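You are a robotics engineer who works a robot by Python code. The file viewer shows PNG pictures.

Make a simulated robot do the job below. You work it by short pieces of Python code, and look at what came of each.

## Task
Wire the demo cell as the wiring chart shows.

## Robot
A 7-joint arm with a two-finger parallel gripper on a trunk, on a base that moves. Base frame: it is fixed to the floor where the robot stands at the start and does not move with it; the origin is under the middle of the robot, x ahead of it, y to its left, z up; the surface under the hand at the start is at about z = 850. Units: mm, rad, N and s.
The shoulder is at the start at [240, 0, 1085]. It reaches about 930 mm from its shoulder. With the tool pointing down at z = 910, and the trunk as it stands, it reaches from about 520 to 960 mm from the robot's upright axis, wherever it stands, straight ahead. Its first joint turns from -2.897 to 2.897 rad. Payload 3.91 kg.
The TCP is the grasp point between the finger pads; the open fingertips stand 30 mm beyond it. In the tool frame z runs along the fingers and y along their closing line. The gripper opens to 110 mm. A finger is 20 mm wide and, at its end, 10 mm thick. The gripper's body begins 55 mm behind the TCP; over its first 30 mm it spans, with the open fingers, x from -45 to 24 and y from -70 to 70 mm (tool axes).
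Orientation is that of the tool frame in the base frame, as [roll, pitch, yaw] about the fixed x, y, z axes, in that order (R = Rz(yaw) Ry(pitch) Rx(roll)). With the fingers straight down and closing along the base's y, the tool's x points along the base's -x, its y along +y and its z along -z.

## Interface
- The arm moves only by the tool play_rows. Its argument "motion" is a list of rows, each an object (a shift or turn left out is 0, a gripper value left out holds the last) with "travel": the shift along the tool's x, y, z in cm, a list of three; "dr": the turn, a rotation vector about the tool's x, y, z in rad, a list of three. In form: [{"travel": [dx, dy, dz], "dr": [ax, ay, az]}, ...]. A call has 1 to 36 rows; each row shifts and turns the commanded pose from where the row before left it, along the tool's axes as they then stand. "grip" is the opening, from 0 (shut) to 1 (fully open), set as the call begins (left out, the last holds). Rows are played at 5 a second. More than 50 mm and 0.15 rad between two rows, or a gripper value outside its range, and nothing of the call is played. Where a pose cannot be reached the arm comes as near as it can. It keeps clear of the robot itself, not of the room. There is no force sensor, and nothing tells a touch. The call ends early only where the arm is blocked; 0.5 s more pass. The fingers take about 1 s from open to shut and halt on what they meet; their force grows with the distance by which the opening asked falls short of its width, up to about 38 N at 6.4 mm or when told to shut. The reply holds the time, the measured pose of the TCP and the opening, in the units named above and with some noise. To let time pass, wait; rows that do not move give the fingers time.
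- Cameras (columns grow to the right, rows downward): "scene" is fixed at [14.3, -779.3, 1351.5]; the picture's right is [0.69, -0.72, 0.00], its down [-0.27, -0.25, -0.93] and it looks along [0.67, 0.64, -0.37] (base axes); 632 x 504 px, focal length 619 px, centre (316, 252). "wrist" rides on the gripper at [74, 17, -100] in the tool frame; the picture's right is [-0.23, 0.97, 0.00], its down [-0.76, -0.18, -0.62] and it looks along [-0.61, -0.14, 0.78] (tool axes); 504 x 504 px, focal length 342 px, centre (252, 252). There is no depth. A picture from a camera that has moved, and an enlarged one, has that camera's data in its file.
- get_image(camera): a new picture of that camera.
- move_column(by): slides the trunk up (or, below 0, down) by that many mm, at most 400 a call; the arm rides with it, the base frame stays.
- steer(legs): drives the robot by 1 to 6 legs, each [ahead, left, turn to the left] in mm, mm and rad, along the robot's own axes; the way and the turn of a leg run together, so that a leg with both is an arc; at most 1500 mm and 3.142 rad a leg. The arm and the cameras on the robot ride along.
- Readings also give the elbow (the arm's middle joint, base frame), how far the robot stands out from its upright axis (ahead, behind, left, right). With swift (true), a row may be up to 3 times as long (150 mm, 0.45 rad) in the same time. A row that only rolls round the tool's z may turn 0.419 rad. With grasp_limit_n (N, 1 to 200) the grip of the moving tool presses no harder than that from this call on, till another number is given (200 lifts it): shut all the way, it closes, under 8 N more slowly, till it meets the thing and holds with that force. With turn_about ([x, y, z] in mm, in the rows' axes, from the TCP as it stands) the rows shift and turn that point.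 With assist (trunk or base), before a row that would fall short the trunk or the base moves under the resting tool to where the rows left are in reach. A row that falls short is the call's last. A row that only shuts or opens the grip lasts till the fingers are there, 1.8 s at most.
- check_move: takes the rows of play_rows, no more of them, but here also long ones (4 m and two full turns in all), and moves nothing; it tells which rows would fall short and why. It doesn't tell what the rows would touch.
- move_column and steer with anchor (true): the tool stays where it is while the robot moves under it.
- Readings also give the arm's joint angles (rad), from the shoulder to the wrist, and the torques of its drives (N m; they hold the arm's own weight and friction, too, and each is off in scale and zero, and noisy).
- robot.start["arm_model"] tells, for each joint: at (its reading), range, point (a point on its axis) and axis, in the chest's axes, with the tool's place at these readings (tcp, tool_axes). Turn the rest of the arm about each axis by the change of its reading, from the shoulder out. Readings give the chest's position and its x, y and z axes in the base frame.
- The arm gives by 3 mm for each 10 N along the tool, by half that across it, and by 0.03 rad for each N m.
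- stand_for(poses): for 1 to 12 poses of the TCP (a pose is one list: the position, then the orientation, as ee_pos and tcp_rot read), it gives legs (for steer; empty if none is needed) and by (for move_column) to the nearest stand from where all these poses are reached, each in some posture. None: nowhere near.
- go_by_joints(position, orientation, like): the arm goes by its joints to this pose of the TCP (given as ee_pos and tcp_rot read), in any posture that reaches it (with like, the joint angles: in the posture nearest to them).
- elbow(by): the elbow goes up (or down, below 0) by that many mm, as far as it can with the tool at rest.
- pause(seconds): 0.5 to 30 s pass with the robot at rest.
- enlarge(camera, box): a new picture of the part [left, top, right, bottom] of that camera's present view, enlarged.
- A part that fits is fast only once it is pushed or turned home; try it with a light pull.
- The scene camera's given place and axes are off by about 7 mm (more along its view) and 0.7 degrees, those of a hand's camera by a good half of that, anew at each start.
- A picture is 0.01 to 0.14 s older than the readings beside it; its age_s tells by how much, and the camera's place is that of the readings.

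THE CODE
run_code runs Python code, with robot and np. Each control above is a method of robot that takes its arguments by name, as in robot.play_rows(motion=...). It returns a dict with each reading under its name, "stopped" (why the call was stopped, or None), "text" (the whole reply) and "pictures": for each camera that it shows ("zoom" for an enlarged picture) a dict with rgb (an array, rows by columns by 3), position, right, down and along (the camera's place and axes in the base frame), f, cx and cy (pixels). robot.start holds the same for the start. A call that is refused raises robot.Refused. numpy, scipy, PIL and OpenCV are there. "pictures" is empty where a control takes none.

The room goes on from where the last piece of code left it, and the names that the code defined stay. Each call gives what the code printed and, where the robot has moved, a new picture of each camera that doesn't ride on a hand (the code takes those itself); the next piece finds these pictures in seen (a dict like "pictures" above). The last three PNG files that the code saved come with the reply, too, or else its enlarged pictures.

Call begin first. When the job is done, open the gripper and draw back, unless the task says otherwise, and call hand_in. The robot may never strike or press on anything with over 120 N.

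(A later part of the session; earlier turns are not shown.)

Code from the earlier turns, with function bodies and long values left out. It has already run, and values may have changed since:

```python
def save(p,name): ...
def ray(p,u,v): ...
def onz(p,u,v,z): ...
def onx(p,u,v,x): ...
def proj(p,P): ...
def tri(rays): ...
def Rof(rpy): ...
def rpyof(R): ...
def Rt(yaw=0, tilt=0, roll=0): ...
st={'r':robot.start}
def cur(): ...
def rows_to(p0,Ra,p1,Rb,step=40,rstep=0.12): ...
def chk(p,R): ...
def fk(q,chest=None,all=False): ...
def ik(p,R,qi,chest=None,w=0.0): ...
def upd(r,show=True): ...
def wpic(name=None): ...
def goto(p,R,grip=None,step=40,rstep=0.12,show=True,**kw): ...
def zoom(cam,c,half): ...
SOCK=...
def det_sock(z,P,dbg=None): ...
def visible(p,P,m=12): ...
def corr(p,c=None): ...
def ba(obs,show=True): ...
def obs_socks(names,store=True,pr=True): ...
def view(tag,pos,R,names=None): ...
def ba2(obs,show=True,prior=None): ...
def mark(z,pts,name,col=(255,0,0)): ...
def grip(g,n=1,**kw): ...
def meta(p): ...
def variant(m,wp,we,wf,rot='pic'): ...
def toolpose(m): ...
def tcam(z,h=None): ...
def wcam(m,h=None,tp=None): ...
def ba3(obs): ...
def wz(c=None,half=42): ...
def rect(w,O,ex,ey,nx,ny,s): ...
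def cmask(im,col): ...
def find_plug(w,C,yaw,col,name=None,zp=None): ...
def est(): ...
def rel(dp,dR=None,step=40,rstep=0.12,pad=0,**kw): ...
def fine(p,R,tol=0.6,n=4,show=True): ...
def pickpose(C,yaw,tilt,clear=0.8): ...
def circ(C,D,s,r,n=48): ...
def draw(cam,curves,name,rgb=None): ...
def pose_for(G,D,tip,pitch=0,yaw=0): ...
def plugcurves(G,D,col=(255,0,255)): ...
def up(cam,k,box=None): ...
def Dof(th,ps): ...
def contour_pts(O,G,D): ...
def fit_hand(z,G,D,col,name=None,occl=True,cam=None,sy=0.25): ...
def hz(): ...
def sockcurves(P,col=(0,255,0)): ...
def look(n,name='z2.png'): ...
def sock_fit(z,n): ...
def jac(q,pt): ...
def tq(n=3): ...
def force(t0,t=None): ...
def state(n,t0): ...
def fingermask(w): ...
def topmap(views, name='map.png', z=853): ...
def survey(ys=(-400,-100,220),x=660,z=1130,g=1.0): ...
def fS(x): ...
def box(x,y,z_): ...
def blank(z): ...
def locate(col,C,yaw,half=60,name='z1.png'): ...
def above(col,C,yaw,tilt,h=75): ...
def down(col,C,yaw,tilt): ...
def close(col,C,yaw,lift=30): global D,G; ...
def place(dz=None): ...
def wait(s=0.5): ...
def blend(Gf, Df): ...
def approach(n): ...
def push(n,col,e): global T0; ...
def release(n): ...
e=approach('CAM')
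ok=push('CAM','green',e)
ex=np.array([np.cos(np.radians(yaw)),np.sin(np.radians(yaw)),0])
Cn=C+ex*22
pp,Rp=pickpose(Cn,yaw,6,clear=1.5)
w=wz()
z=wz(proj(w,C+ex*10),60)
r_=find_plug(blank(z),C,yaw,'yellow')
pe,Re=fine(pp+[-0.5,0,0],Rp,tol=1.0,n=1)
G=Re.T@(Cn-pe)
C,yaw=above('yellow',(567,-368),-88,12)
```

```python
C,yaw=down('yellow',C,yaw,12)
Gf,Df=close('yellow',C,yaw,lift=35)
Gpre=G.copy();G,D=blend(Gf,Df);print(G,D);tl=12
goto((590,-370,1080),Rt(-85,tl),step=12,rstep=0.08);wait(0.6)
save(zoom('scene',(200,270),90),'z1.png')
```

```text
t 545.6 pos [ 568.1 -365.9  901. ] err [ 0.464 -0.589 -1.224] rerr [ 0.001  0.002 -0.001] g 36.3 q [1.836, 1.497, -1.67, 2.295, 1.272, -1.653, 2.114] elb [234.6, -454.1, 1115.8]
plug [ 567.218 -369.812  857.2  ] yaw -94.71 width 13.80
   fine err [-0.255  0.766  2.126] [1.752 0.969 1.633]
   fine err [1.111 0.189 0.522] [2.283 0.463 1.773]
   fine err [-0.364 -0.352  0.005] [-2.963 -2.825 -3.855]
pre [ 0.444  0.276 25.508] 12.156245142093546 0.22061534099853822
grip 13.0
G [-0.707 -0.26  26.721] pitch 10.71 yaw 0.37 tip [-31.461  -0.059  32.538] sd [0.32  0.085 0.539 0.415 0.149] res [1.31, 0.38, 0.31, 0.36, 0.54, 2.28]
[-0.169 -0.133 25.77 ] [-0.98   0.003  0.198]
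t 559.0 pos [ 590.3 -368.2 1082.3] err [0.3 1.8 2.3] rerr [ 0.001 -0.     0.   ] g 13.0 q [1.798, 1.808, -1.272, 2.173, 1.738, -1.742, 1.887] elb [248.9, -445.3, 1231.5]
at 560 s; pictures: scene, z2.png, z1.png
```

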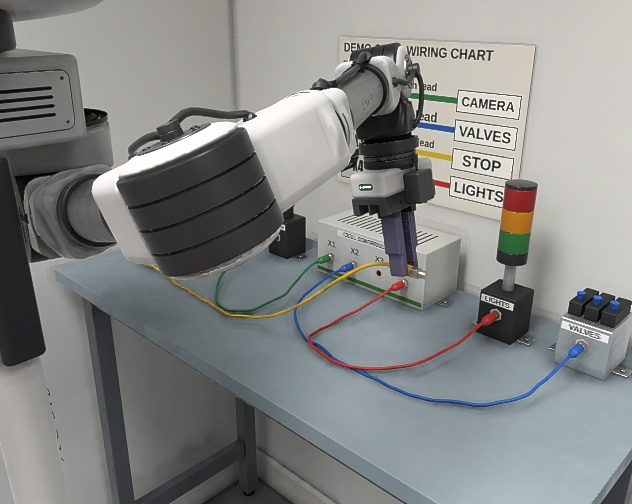

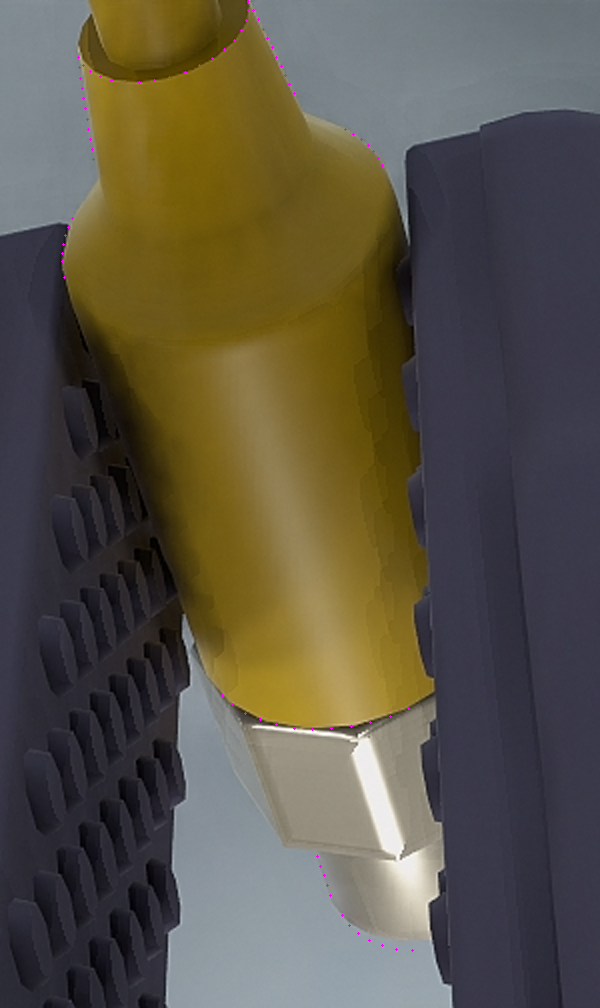

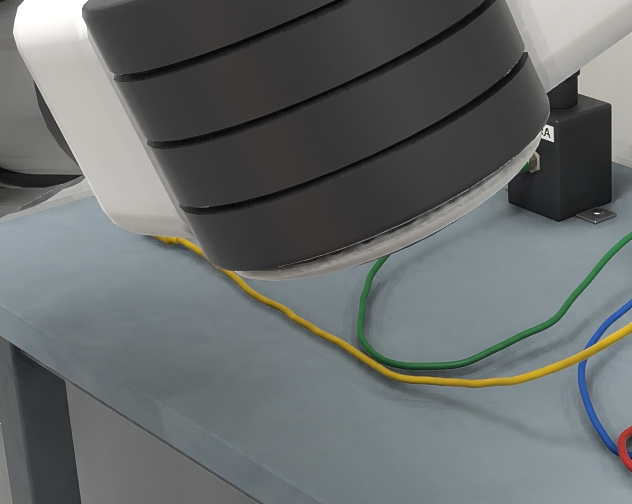

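```python
goto((660,-300,1090),Rt(-40,tl),step=12,rstep=0.08)
goto((690,-180,1060),Rt(-5,tl),step=12,rstep=0.08)
goto((725,-132,980),Rt(0,tl),step=10,rstep=0.08)
pt,Rr=pose_for(G,D,SOCK['X3']+[-45,0,5]);goto(pt,Rr,step=10,rstep=0.08);wait(0.7)
Gf,Df=fit_hand(hz(),G,D,'yellow','z2.png');G,D=blend(Gf,Df);print(G)
save(wz(),'w.png')
e=approach('X3')
```

```text
t 562.1 pos [ 660.7 -300.2 1087.8] err [ 0.7 -0.2 -2.2] rerr [-0.002  0.001 -0.005] g 13.0 q [1.587, 1.758, -1.237, 2.147, 1.707, -1.689, 1.293] elb [321.8, -450.2, 1213.9]
t 564.8 pos [ 689.3 -182.  1061.1] err [-0.7 -2.   1.1] rerr [-0.003 -0.     0.   ] g 13.0 q [1.351, 1.709, -1.269, 2.225, 1.689, -1.611, 0.986] elb [402.7, -437.9, 1197.1]
t 567.4 pos [ 725.  -128.4  979.9] err [ 0.   3.6 -0.1] rerr [-0.002  0.004  0.003] g 13.0 q [1.178, 1.627, -1.485, 2.194, 1.491, -1.499, 1.019] elb [464.4, -419.4, 1162.1]
t 569.4 pos [ 776.2 -132.2  923.8] err [-0.196 -2.12  -1.594] rerr [ 0.004 -0.003 -0.003] g 13.0 q [1.087, 1.573, -1.593, 2.021, 1.401, -1.428, 0.949] elb [494.1, -401.2, 1131.2]
G [-0.697 -0.286 26.892] pitch 10.99 yaw -0.03 tip [-31.424  -0.304  32.857] sd [0.304 0.083 0.518 0.377 0.133] res [1.05, 0.25, 0.35, 0.25, 0.2, 1.55]
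[-0.16  -0.159 25.941]
socket seen at [ 0.    -0.73  -0.273] n 37 res 0.04
tip-sock(map) [-13.591   0.217  -0.186] tip-sock(seen) [-13.591   0.947   0.086] dir [ 1.    -0.003 -0.001] grip 13.0
socket seen at [ 0.    -0.058 -0.242] n 27 res 0.05
tip-sock(map) [-8.124 -0.716 -1.19 ] tip-sock(seen) [-8.124 -0.659 -0.948] dir [ 1.     0.001 -0.001] grip 13.0
socket seen at [ 0.    -0.887  0.007] n 23 res 0.06
tip-sock(map) [-5.036 -0.997  0.329] tip-sock(seen) [-5.036 -0.111  0.321] dir [ 1.     0.002 -0.   ] grip 13.0
at 576 s; pictures: scene, z2.png, w.png, z1.png
```

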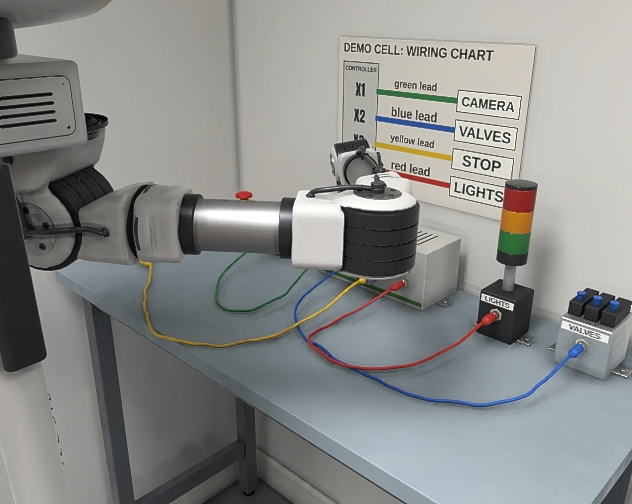

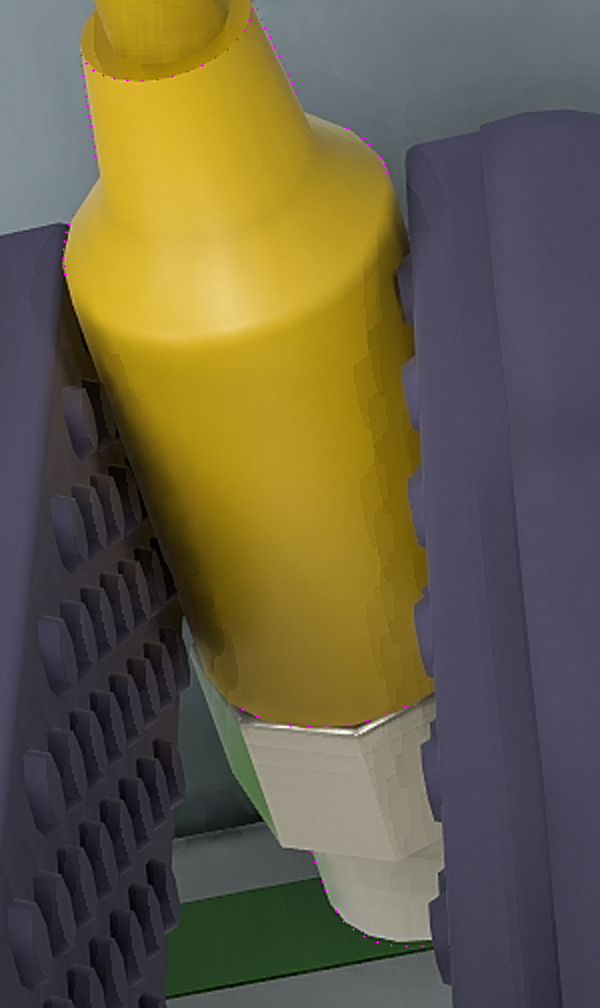

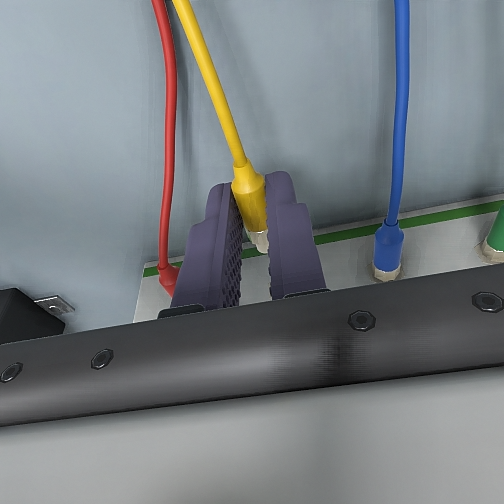

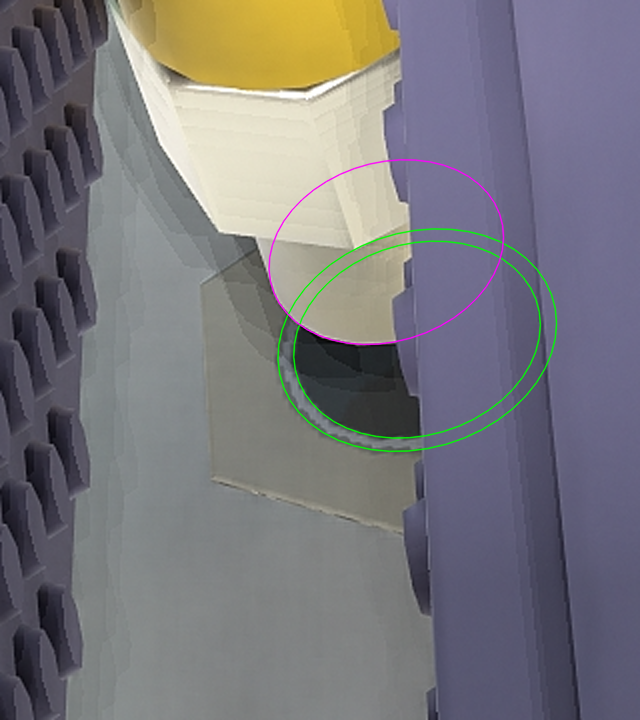

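```python
ok=push('X3','yellow',e);print(ok)
if ok and release('X3'):
    p0,Ra=cur();goto(p0+[-50,0,40],Ra)
    V=survey(ys=(-50,250),x=570,z=1130)
```

```text
tip-sock [ 2.773 -0.073 -0.43 ] dir [ 1.     0.003 -0.002] F [ 0.865 -0.844  1.091] grip 13.0
socket seen at [ 0.    -0.037  1.33 ] n 16 res 0.16
tip-sock(map) [ 2.773 -0.073 -0.43 ] tip-sock(seen) [ 2.773 -0.036 -1.76 ] dir [ 1.     0.003 -0.002] grip 13.0
  tip-sock [3.295 0.604 0.015] dir [ 1.     0.003 -0.003] F [ 4.246 -0.21   0.338] grip 13.0
  tip-sock [5.413 0.195 0.006] dir [ 1.     0.002 -0.007] F [ 7.936 -0.597  0.122] grip 13.0
  tip-sock [ 6.494 -0.03  -1.182] dir [ 1.     0.002 -0.014] F [12.064 -0.358  0.219] grip 13.0
  tip-sock [10.521 -0.657 -0.63 ] dir [ 1.     0.002 -0.011] F [ 9.647 -0.354  0.364] grip 13.0
  tip-sock [10.966 -0.759 -0.799] dir [ 1.     0.003 -0.015] F [15.01   0.235  0.122] grip 13.0
  tip-sock [10.263 -0.356 -1.358] dir [ 1.     0.002 -0.025] F [24.431  0.013  0.075] grip 13.0
G [-0.577 -0.251 26.666] pitch 10.92 yaw 0.15 tip [-31.31   -0.169  32.595] sd [0.292 0.086 0.501 0.356 0.165] res [0.51, 0.38, 0.15, 0.37, 1.48, 1.11]
True
  tip-sock [10.563 -0.27  -1.023] dir [ 1.     0.001 -0.008] F [ 7.44  -0.302  0.143] grip 13.0
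  tip-sock [10.3    0.069 -0.506] dir [1.    0.002 0.001] F [-0.015 -0.21   0.716] grip 13.0
  tip-sock [10.327 -0.068 -0.819] dir [1.    0.002 0.004] F [-3.603 -0.321  0.257] grip 13.0
HELD
36.0
t 593.0 pos [ 764.6 -129.2 1005. ] err [-1.8  0.7  1.4] rerr [ 0.    -0.002 -0.   ] g 36.0 q [1.103, 1.609, -1.428, 2.054, 1.503, -1.559, 0.951] elb [489.3, -404.7, 1161.9]
at 598 s; pictures: scene, z1.png, z2.png, map.png
```

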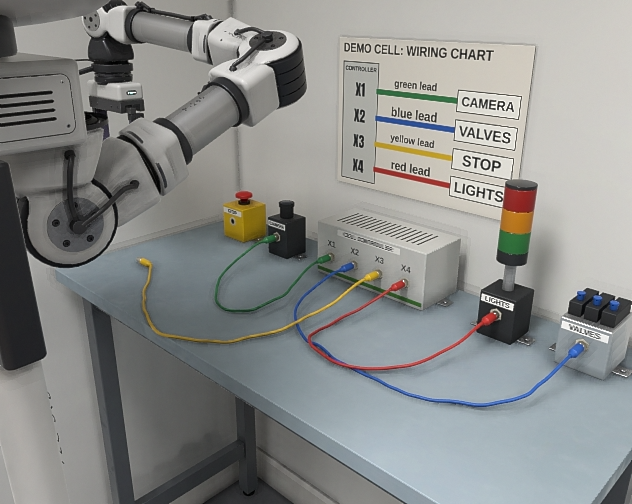

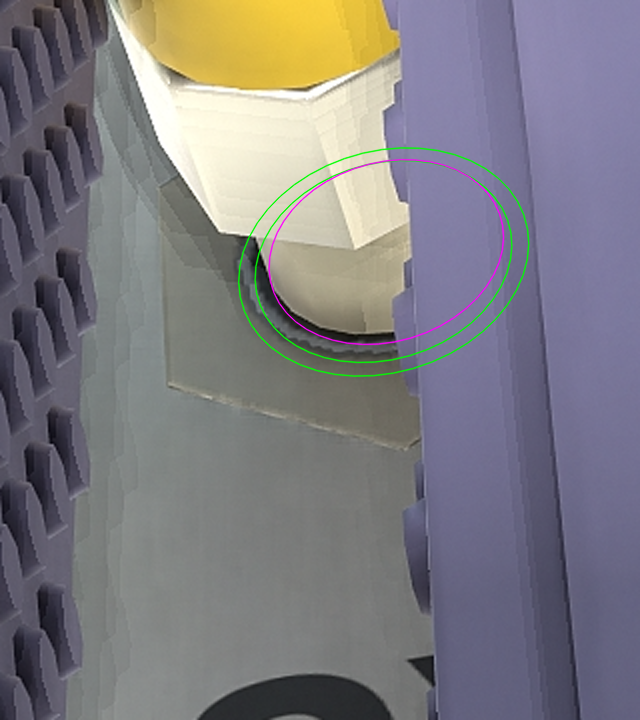

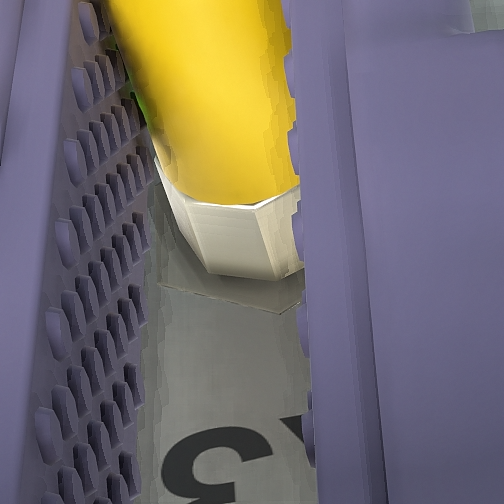

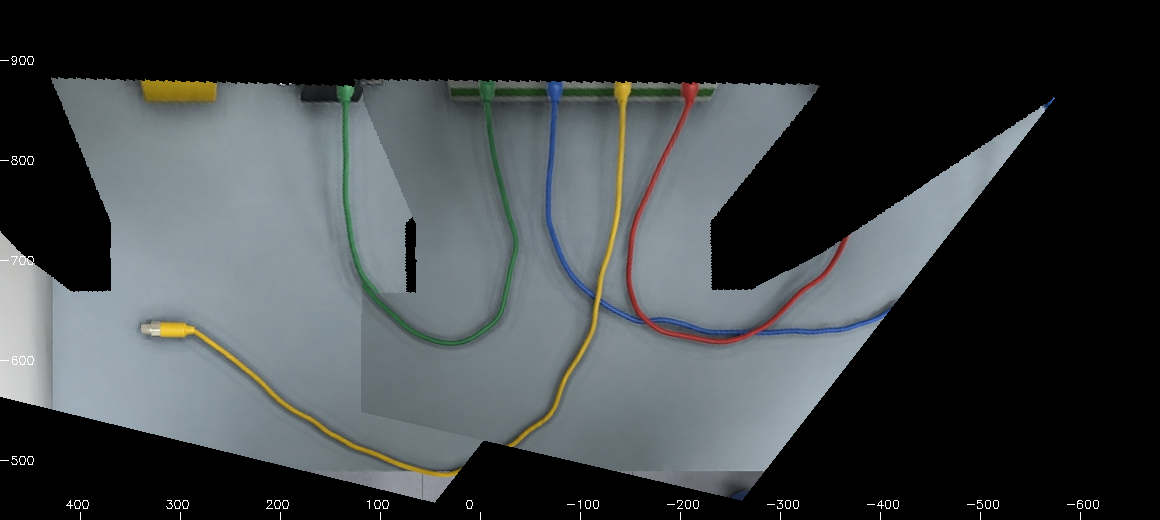

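```python
goto((625,280,1030),Rt(65,14),grip=0.33)
C,yaw=above('yellow',(630,307),89,14)
C,yaw=down('yellow',C,yaw,14)
Gf,Df=close('yellow',C,yaw,lift=40)
Gpre=G.copy();G,D=blend(Gf,Df);print(G,D);tl=14
```

```text
t 600.5 pos [ 624.9  278.3 1030. ] err [-0.1 -1.7  0. ] rerr [0.001 0.001 0.004] g 36.6 q [0.162, 1.695, -1.401, 1.943, 1.602, -1.487, 0.661] elb [654.0, -121.9, 1185.0]
t 602.0 pos [630.7 302.6 957.7] err [0.809 1.864 0.372] rerr [-0.    -0.003 -0.003] g 36.6 q [0.122, 1.571, -1.506, 1.868, 1.539, -1.395, 0.197] elb [654.7, -106.5, 1136.1]
plug [628.954 307.058 857.2  ] yaw 89.21 width 13.80
t 603.8 pos [629.1 300.1 901. ] err [ 0.232 -0.693 -1.328] rerr [-0.002 -0.001  0.   ] g 36.6 q [0.129, 1.517, -1.593, 1.873, 1.466, -1.326, 0.19] elb [657.1, -111.2, 1104.7]
plug [628.936 305.896 857.2  ] yaw 89.13 width 13.80
   fine err [-0.405 -0.174  2.466] [-1.679 -0.185  2.412]
   fine err [-0.97  -0.831  0.598] [ 4.561  4.319 -5.36 ]
   fine err [0.666 0.19  0.349] [ 3.464 -7.481  2.804]
pre [ 0.369  0.836 26.182] 14.20554815613059 -0.15991605312604298
grip 12.1
G [-0.628 -0.269 27.908] pitch 13.19 yaw -0.28 tip [-31.102  -0.421  35.051] sd [0.328 0.091 0.561 0.383 0.141] res [0.99, 0.47, 0.6, 0.37, 0.27, 1.37]
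[-0.094 -0.143 26.955] [-0.971 -0.002  0.24 ]
at 615 s; pictures: scene, w.png, z1.png, z2.png
```

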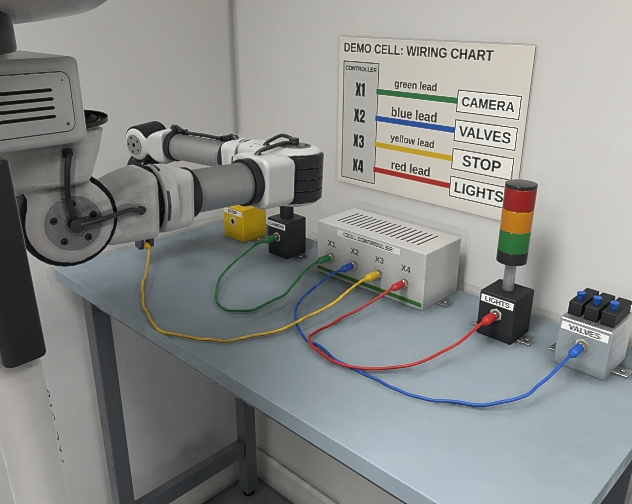

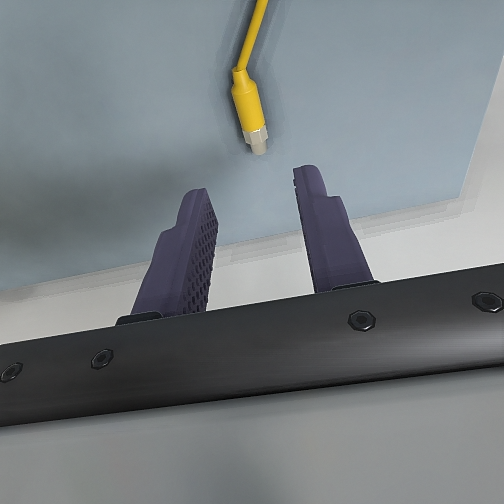

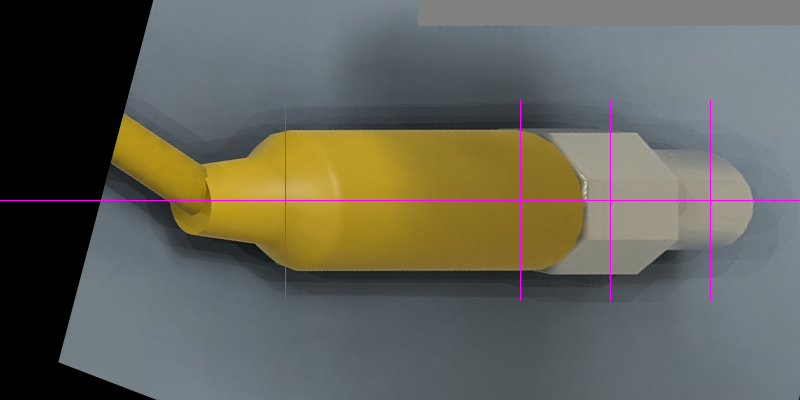

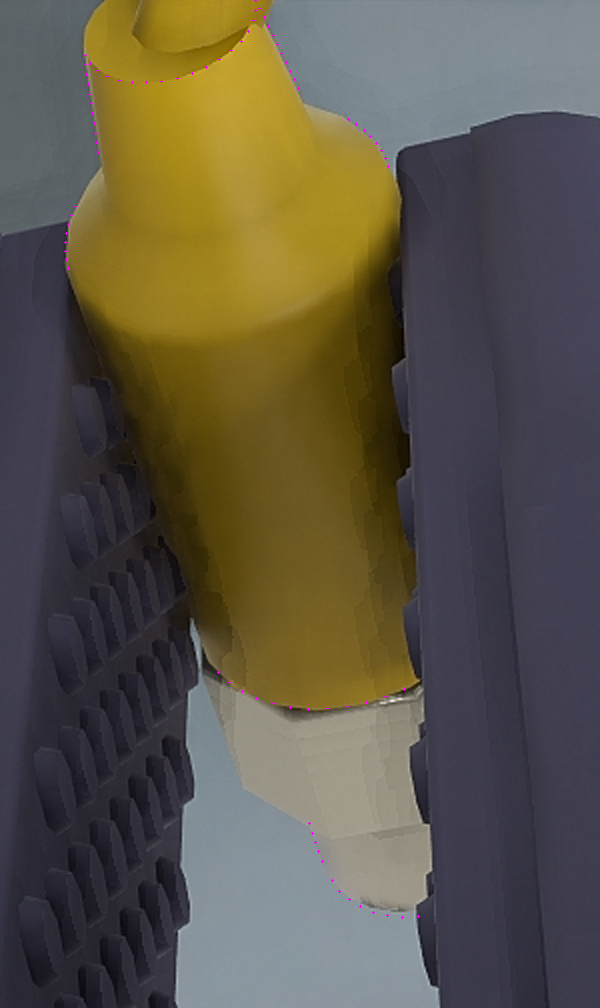

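```python
goto((700,305,935),Rt(40,tl),step=10,rstep=0.08)
pt,Rr=pose_for(G,D,SOCK['STOP']+[-45,0,3]);goto(pt,Rr,step=10,rstep=0.08);wait(0.7)
Gf,Df=fit_hand(hz(),G,D,'yellow');G,D=blend(Gf,Df);print(G)
save(wz(),'w.png')
e=approach('STOP');save(zoom('scene',(225,200),55),'z2.png')
```

```text
t 617.4 pos [703.  304.7 933.9] err [ 3.  -0.3 -1.1] rerr [-0.001  0.004 -0.002] g 12.3 q [0.068, 1.576, -1.567, 1.712, 1.381, -1.431, 0.96] elb [656.4, -87.7, 1130.9]
t 619.7 pos [775.5 302.6 924.3] err [-0.407  1.565  0.58 ] rerr [ 0.001  0.002 -0.001] g 12.3 q [-0.031, 1.531, -1.583, 1.435, 1.293, -1.529, 1.477] elb [651.5, -53.6, 1129.1]
G [-0.682 -0.295 28.005] pitch 13.09 yaw 0.25 tip [-31.168  -0.159  35.092] sd [0.315 0.087 0.544 0.376 0.139] res [0.8, 0.33, 0.25, 0.46, 0.28, 1.93]
[-0.148 -0.168 27.052]
socket seen at [ 0.    -1.375 -0.306] n 39 res 0.04
tip-sock(map) [-12.798   0.627   0.429] tip-sock(seen) [-12.798   2.003   0.735] dir [1.    0.001 0.   ] grip 12.3
socket: few points 3
tip-sock(map) [-7.376 -2.42  -0.268] tip-sock(seen) [-7.376 -2.42  -0.268] dir [1.    0.002 0.   ] grip 12.3
socket seen at [ 0.    -1.076 -0.503] n 33 res 0.06
tip-sock(map) [-5.709  0.723  0.013] tip-sock(seen) [-5.709  1.799  0.515] dir [ 1.     0.001 -0.   ] grip 12.3
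at 626 s; pictures: scene, w.png, z1.png, z2.png
```

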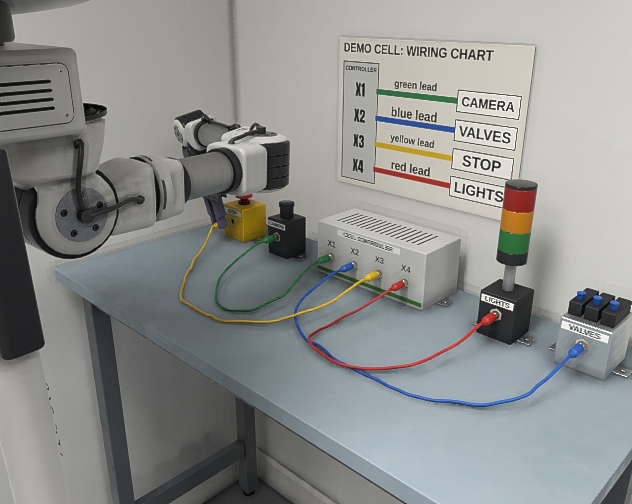

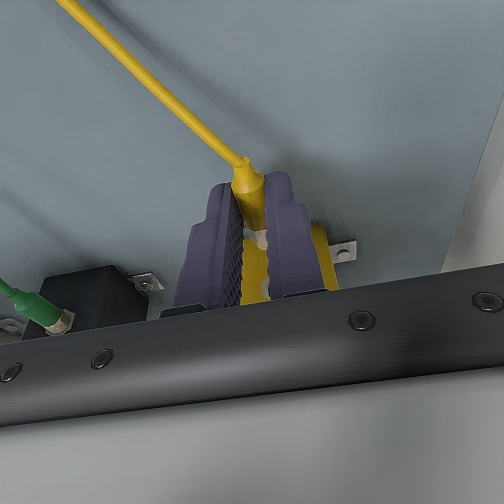

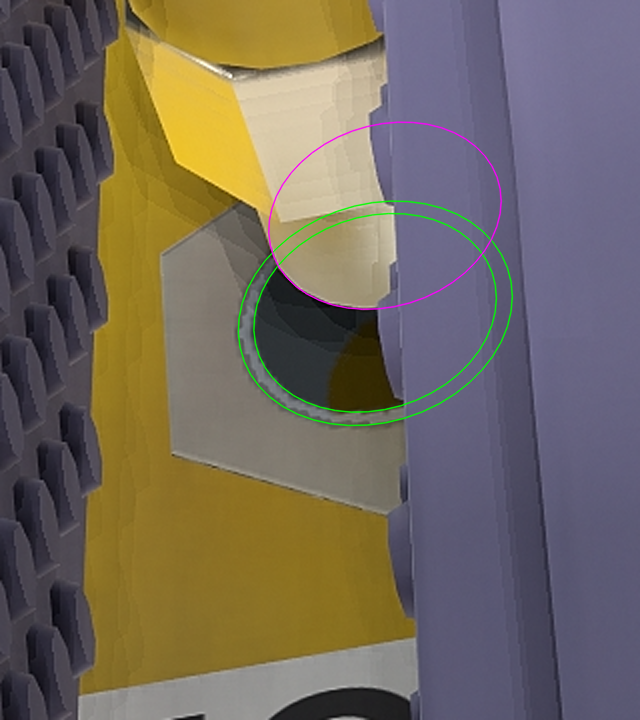

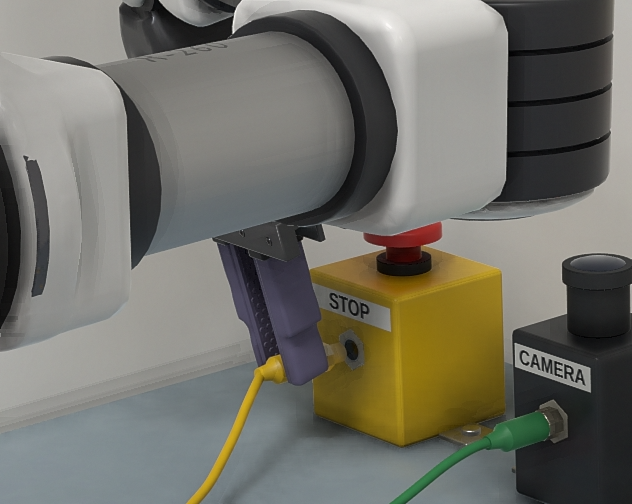

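```python
SOCK['STOP']=SOCK['STOP']+[0,-1.2,-0.4]
for i in range(3):
    rel((0.3,-e[1]*0.85,-e[2]*0.7));wait(0.8);z,e,em=look('STOP','z1.png')
    if max(abs(e[1]),abs(e[2]))<0.6: break
```

```text
socket seen at [ 0.    -0.482  0.344] n 25 res 0.05
tip-sock(map) [-5.552 -0.164  0.65 ] tip-sock(seen) [-5.552  0.319  0.305] dir [ 1.     0.001 -0.001] grip 12.3
at 628 s; pictures: scene, z1.png
```

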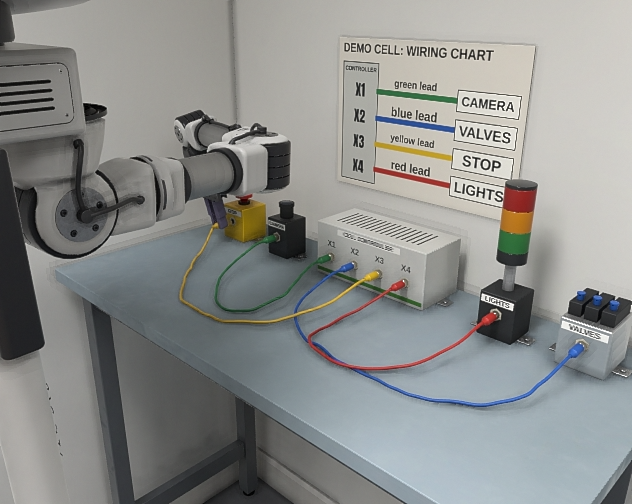

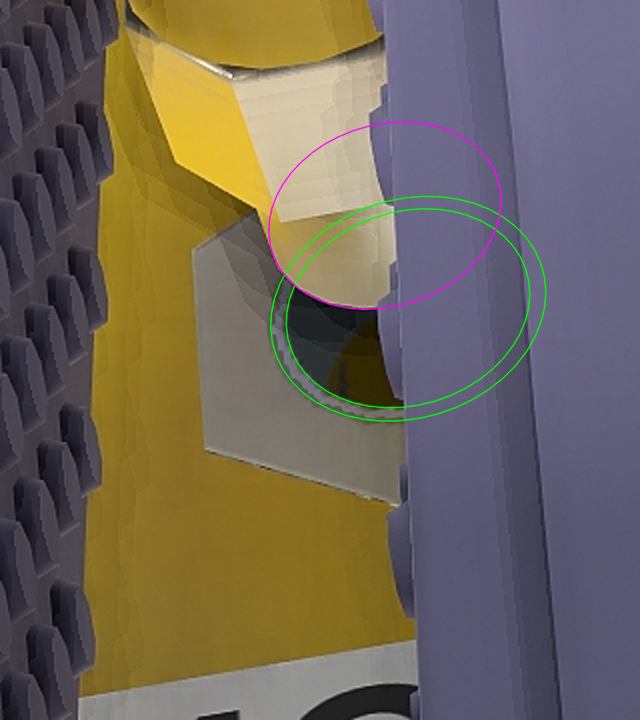

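```python
ok=push('STOP','yellow',e);print(ok)
if ok and release('STOP'):
    p0,Ra=cur();goto(p0+[-60,0,40],Ra)
```

```text
tip-sock [ 1.379 -0.279  0.472] dir [ 1.     0.003 -0.   ] F [ 2.095 -0.546 -0.614] grip 12.3
socket seen at [ 0.    -0.564  1.053] n 22 res 0.21
tip-sock(map) [ 1.379 -0.279  0.472] tip-sock(seen) [ 1.379  0.286 -0.581] dir [ 1.     0.003 -0.   ] grip 12.3
  tip-sock [ 2.299 -0.118 -0.385] dir [ 1.     0.003 -0.002] F [ 4.658 -0.586 -1.726] grip 12.3
  tip-sock [4.628 0.244 0.198] dir [ 1.     0.002 -0.009] F [7.727 1.294 0.128] grip 12.3
  tip-sock [6.117 0.648 0.065] dir [ 1.     0.004 -0.009] F [12.727  2.572 -1.732] grip 12.3
  tip-sock [9.52  0.618 0.375] dir [ 1.     0.004 -0.006] F [10.637  2.206 -1.341] grip 12.3
  tip-sock [ 9.87   1.005 -0.335] dir [ 1.     0.005 -0.013] F [16.566  3.459 -1.425] grip 12.3
  tip-sock [9.515 0.709 0.128] dir [ 1.     0.004 -0.021] F [22.729  4.816  0.149] grip 12.3
G [-0.475 -0.174 27.608] pitch 13.05 yaw 0.34 tip [-30.967   0.011  34.673] sd [0.304 0.085 0.521 0.355 0.174] res [0.73, 0.37, 0.35, 0.45, 1.69, 1.05]
True
  tip-sock [9.98  0.368 0.19 ] dir [ 1.     0.005 -0.003] F [ 7.131  0.83  -1.048] grip 12.3
  tip-sock [9.933 0.029 0.038] dir [ 1.     0.003 -0.001] F [ 3.693  0.858 -1.354] grip 12.3
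  tip-sock [9.69  0.362 1.194] dir [1.    0.006 0.005] F [-1.717 -1.908  0.421] grip 12.3
  tip-sock [10.177  0.493  1.325] dir [1.    0.004 0.01 ] F [-6.251 -1.959  0.747] grip 12.3
HELD
36.3
t 645.3 pos [ 754.   299.5 1004.9] err [ 1.9 -0.2  1. ] rerr [ 0.    -0.001 -0.   ] g 36.3 q [-0.021, 1.587, -1.44, 1.508, 1.33, -1.689, 1.497] elb [655.7, -55.4, 1155.7]
at 645 s; pictures: scene, z1.png, z2.png
```

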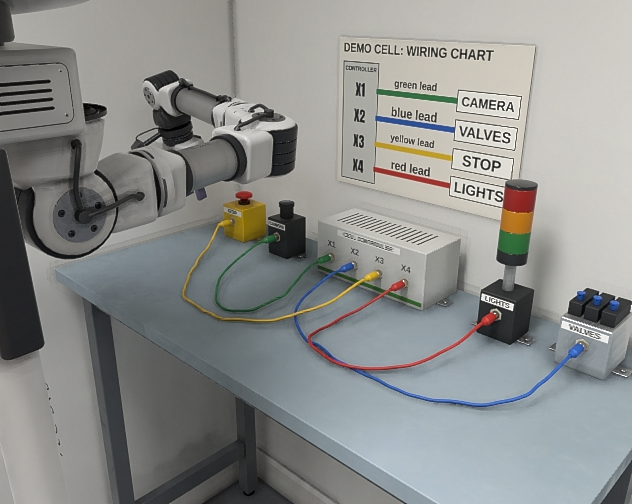

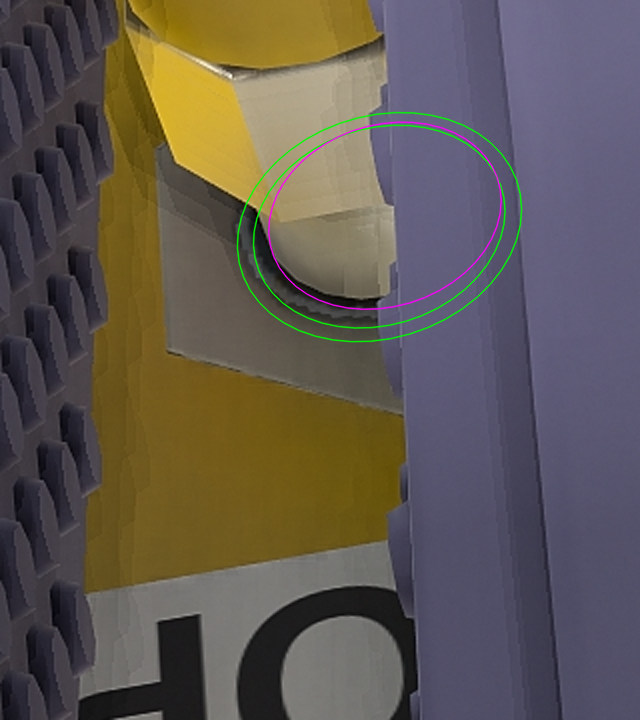

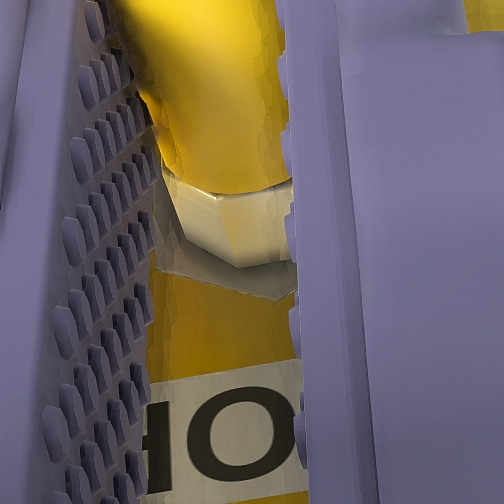

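```python
goto((600,200,1150),Rt(0,5),grip=1.0);wait(3)
save(zoom('scene',(258,222),42),'z1.png')
save(zoom('scene',(365,262),46),'z2.png')
save(zoom('scene',(540,328),62),'z3.png')
print(st['r']['grip_width'])
```

```text
t 647.0 pos [ 599.2  200.4 1150. ] err [-0.8  0.4  0. ] rerr [ 0.001 -0.004 -0.004] g 110.0 q [0.239, 1.895, -1.199, 1.934, 1.925, -1.801, 1.789] elb [630.8, -144.6, 1261.7]
110.0
at 650 s; pictures: scene, z1.png, z2.png, z3.png
```

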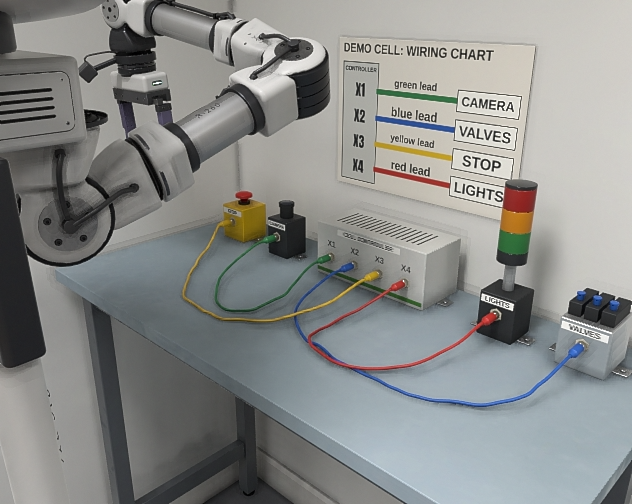

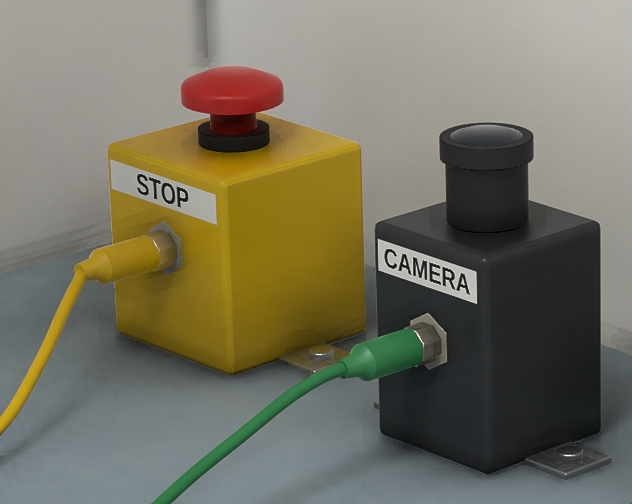

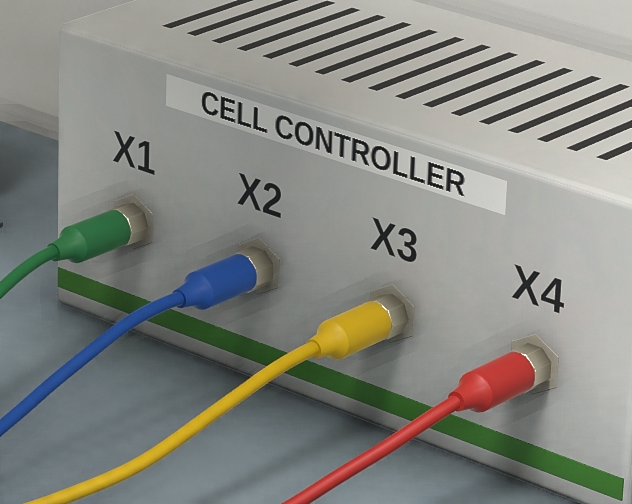

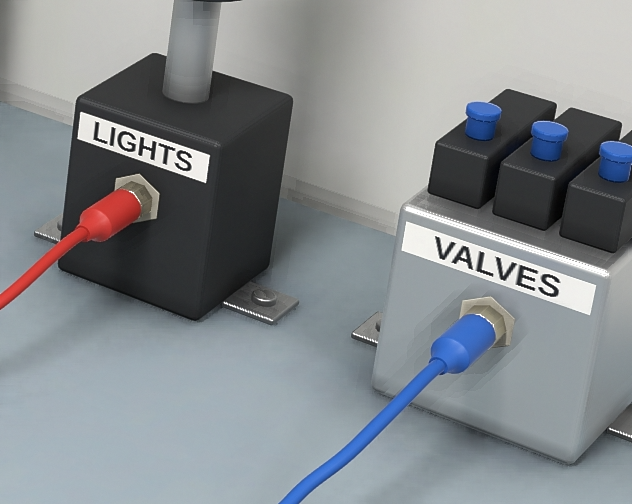

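Request:
hand_in()

```text
Handed in.
```

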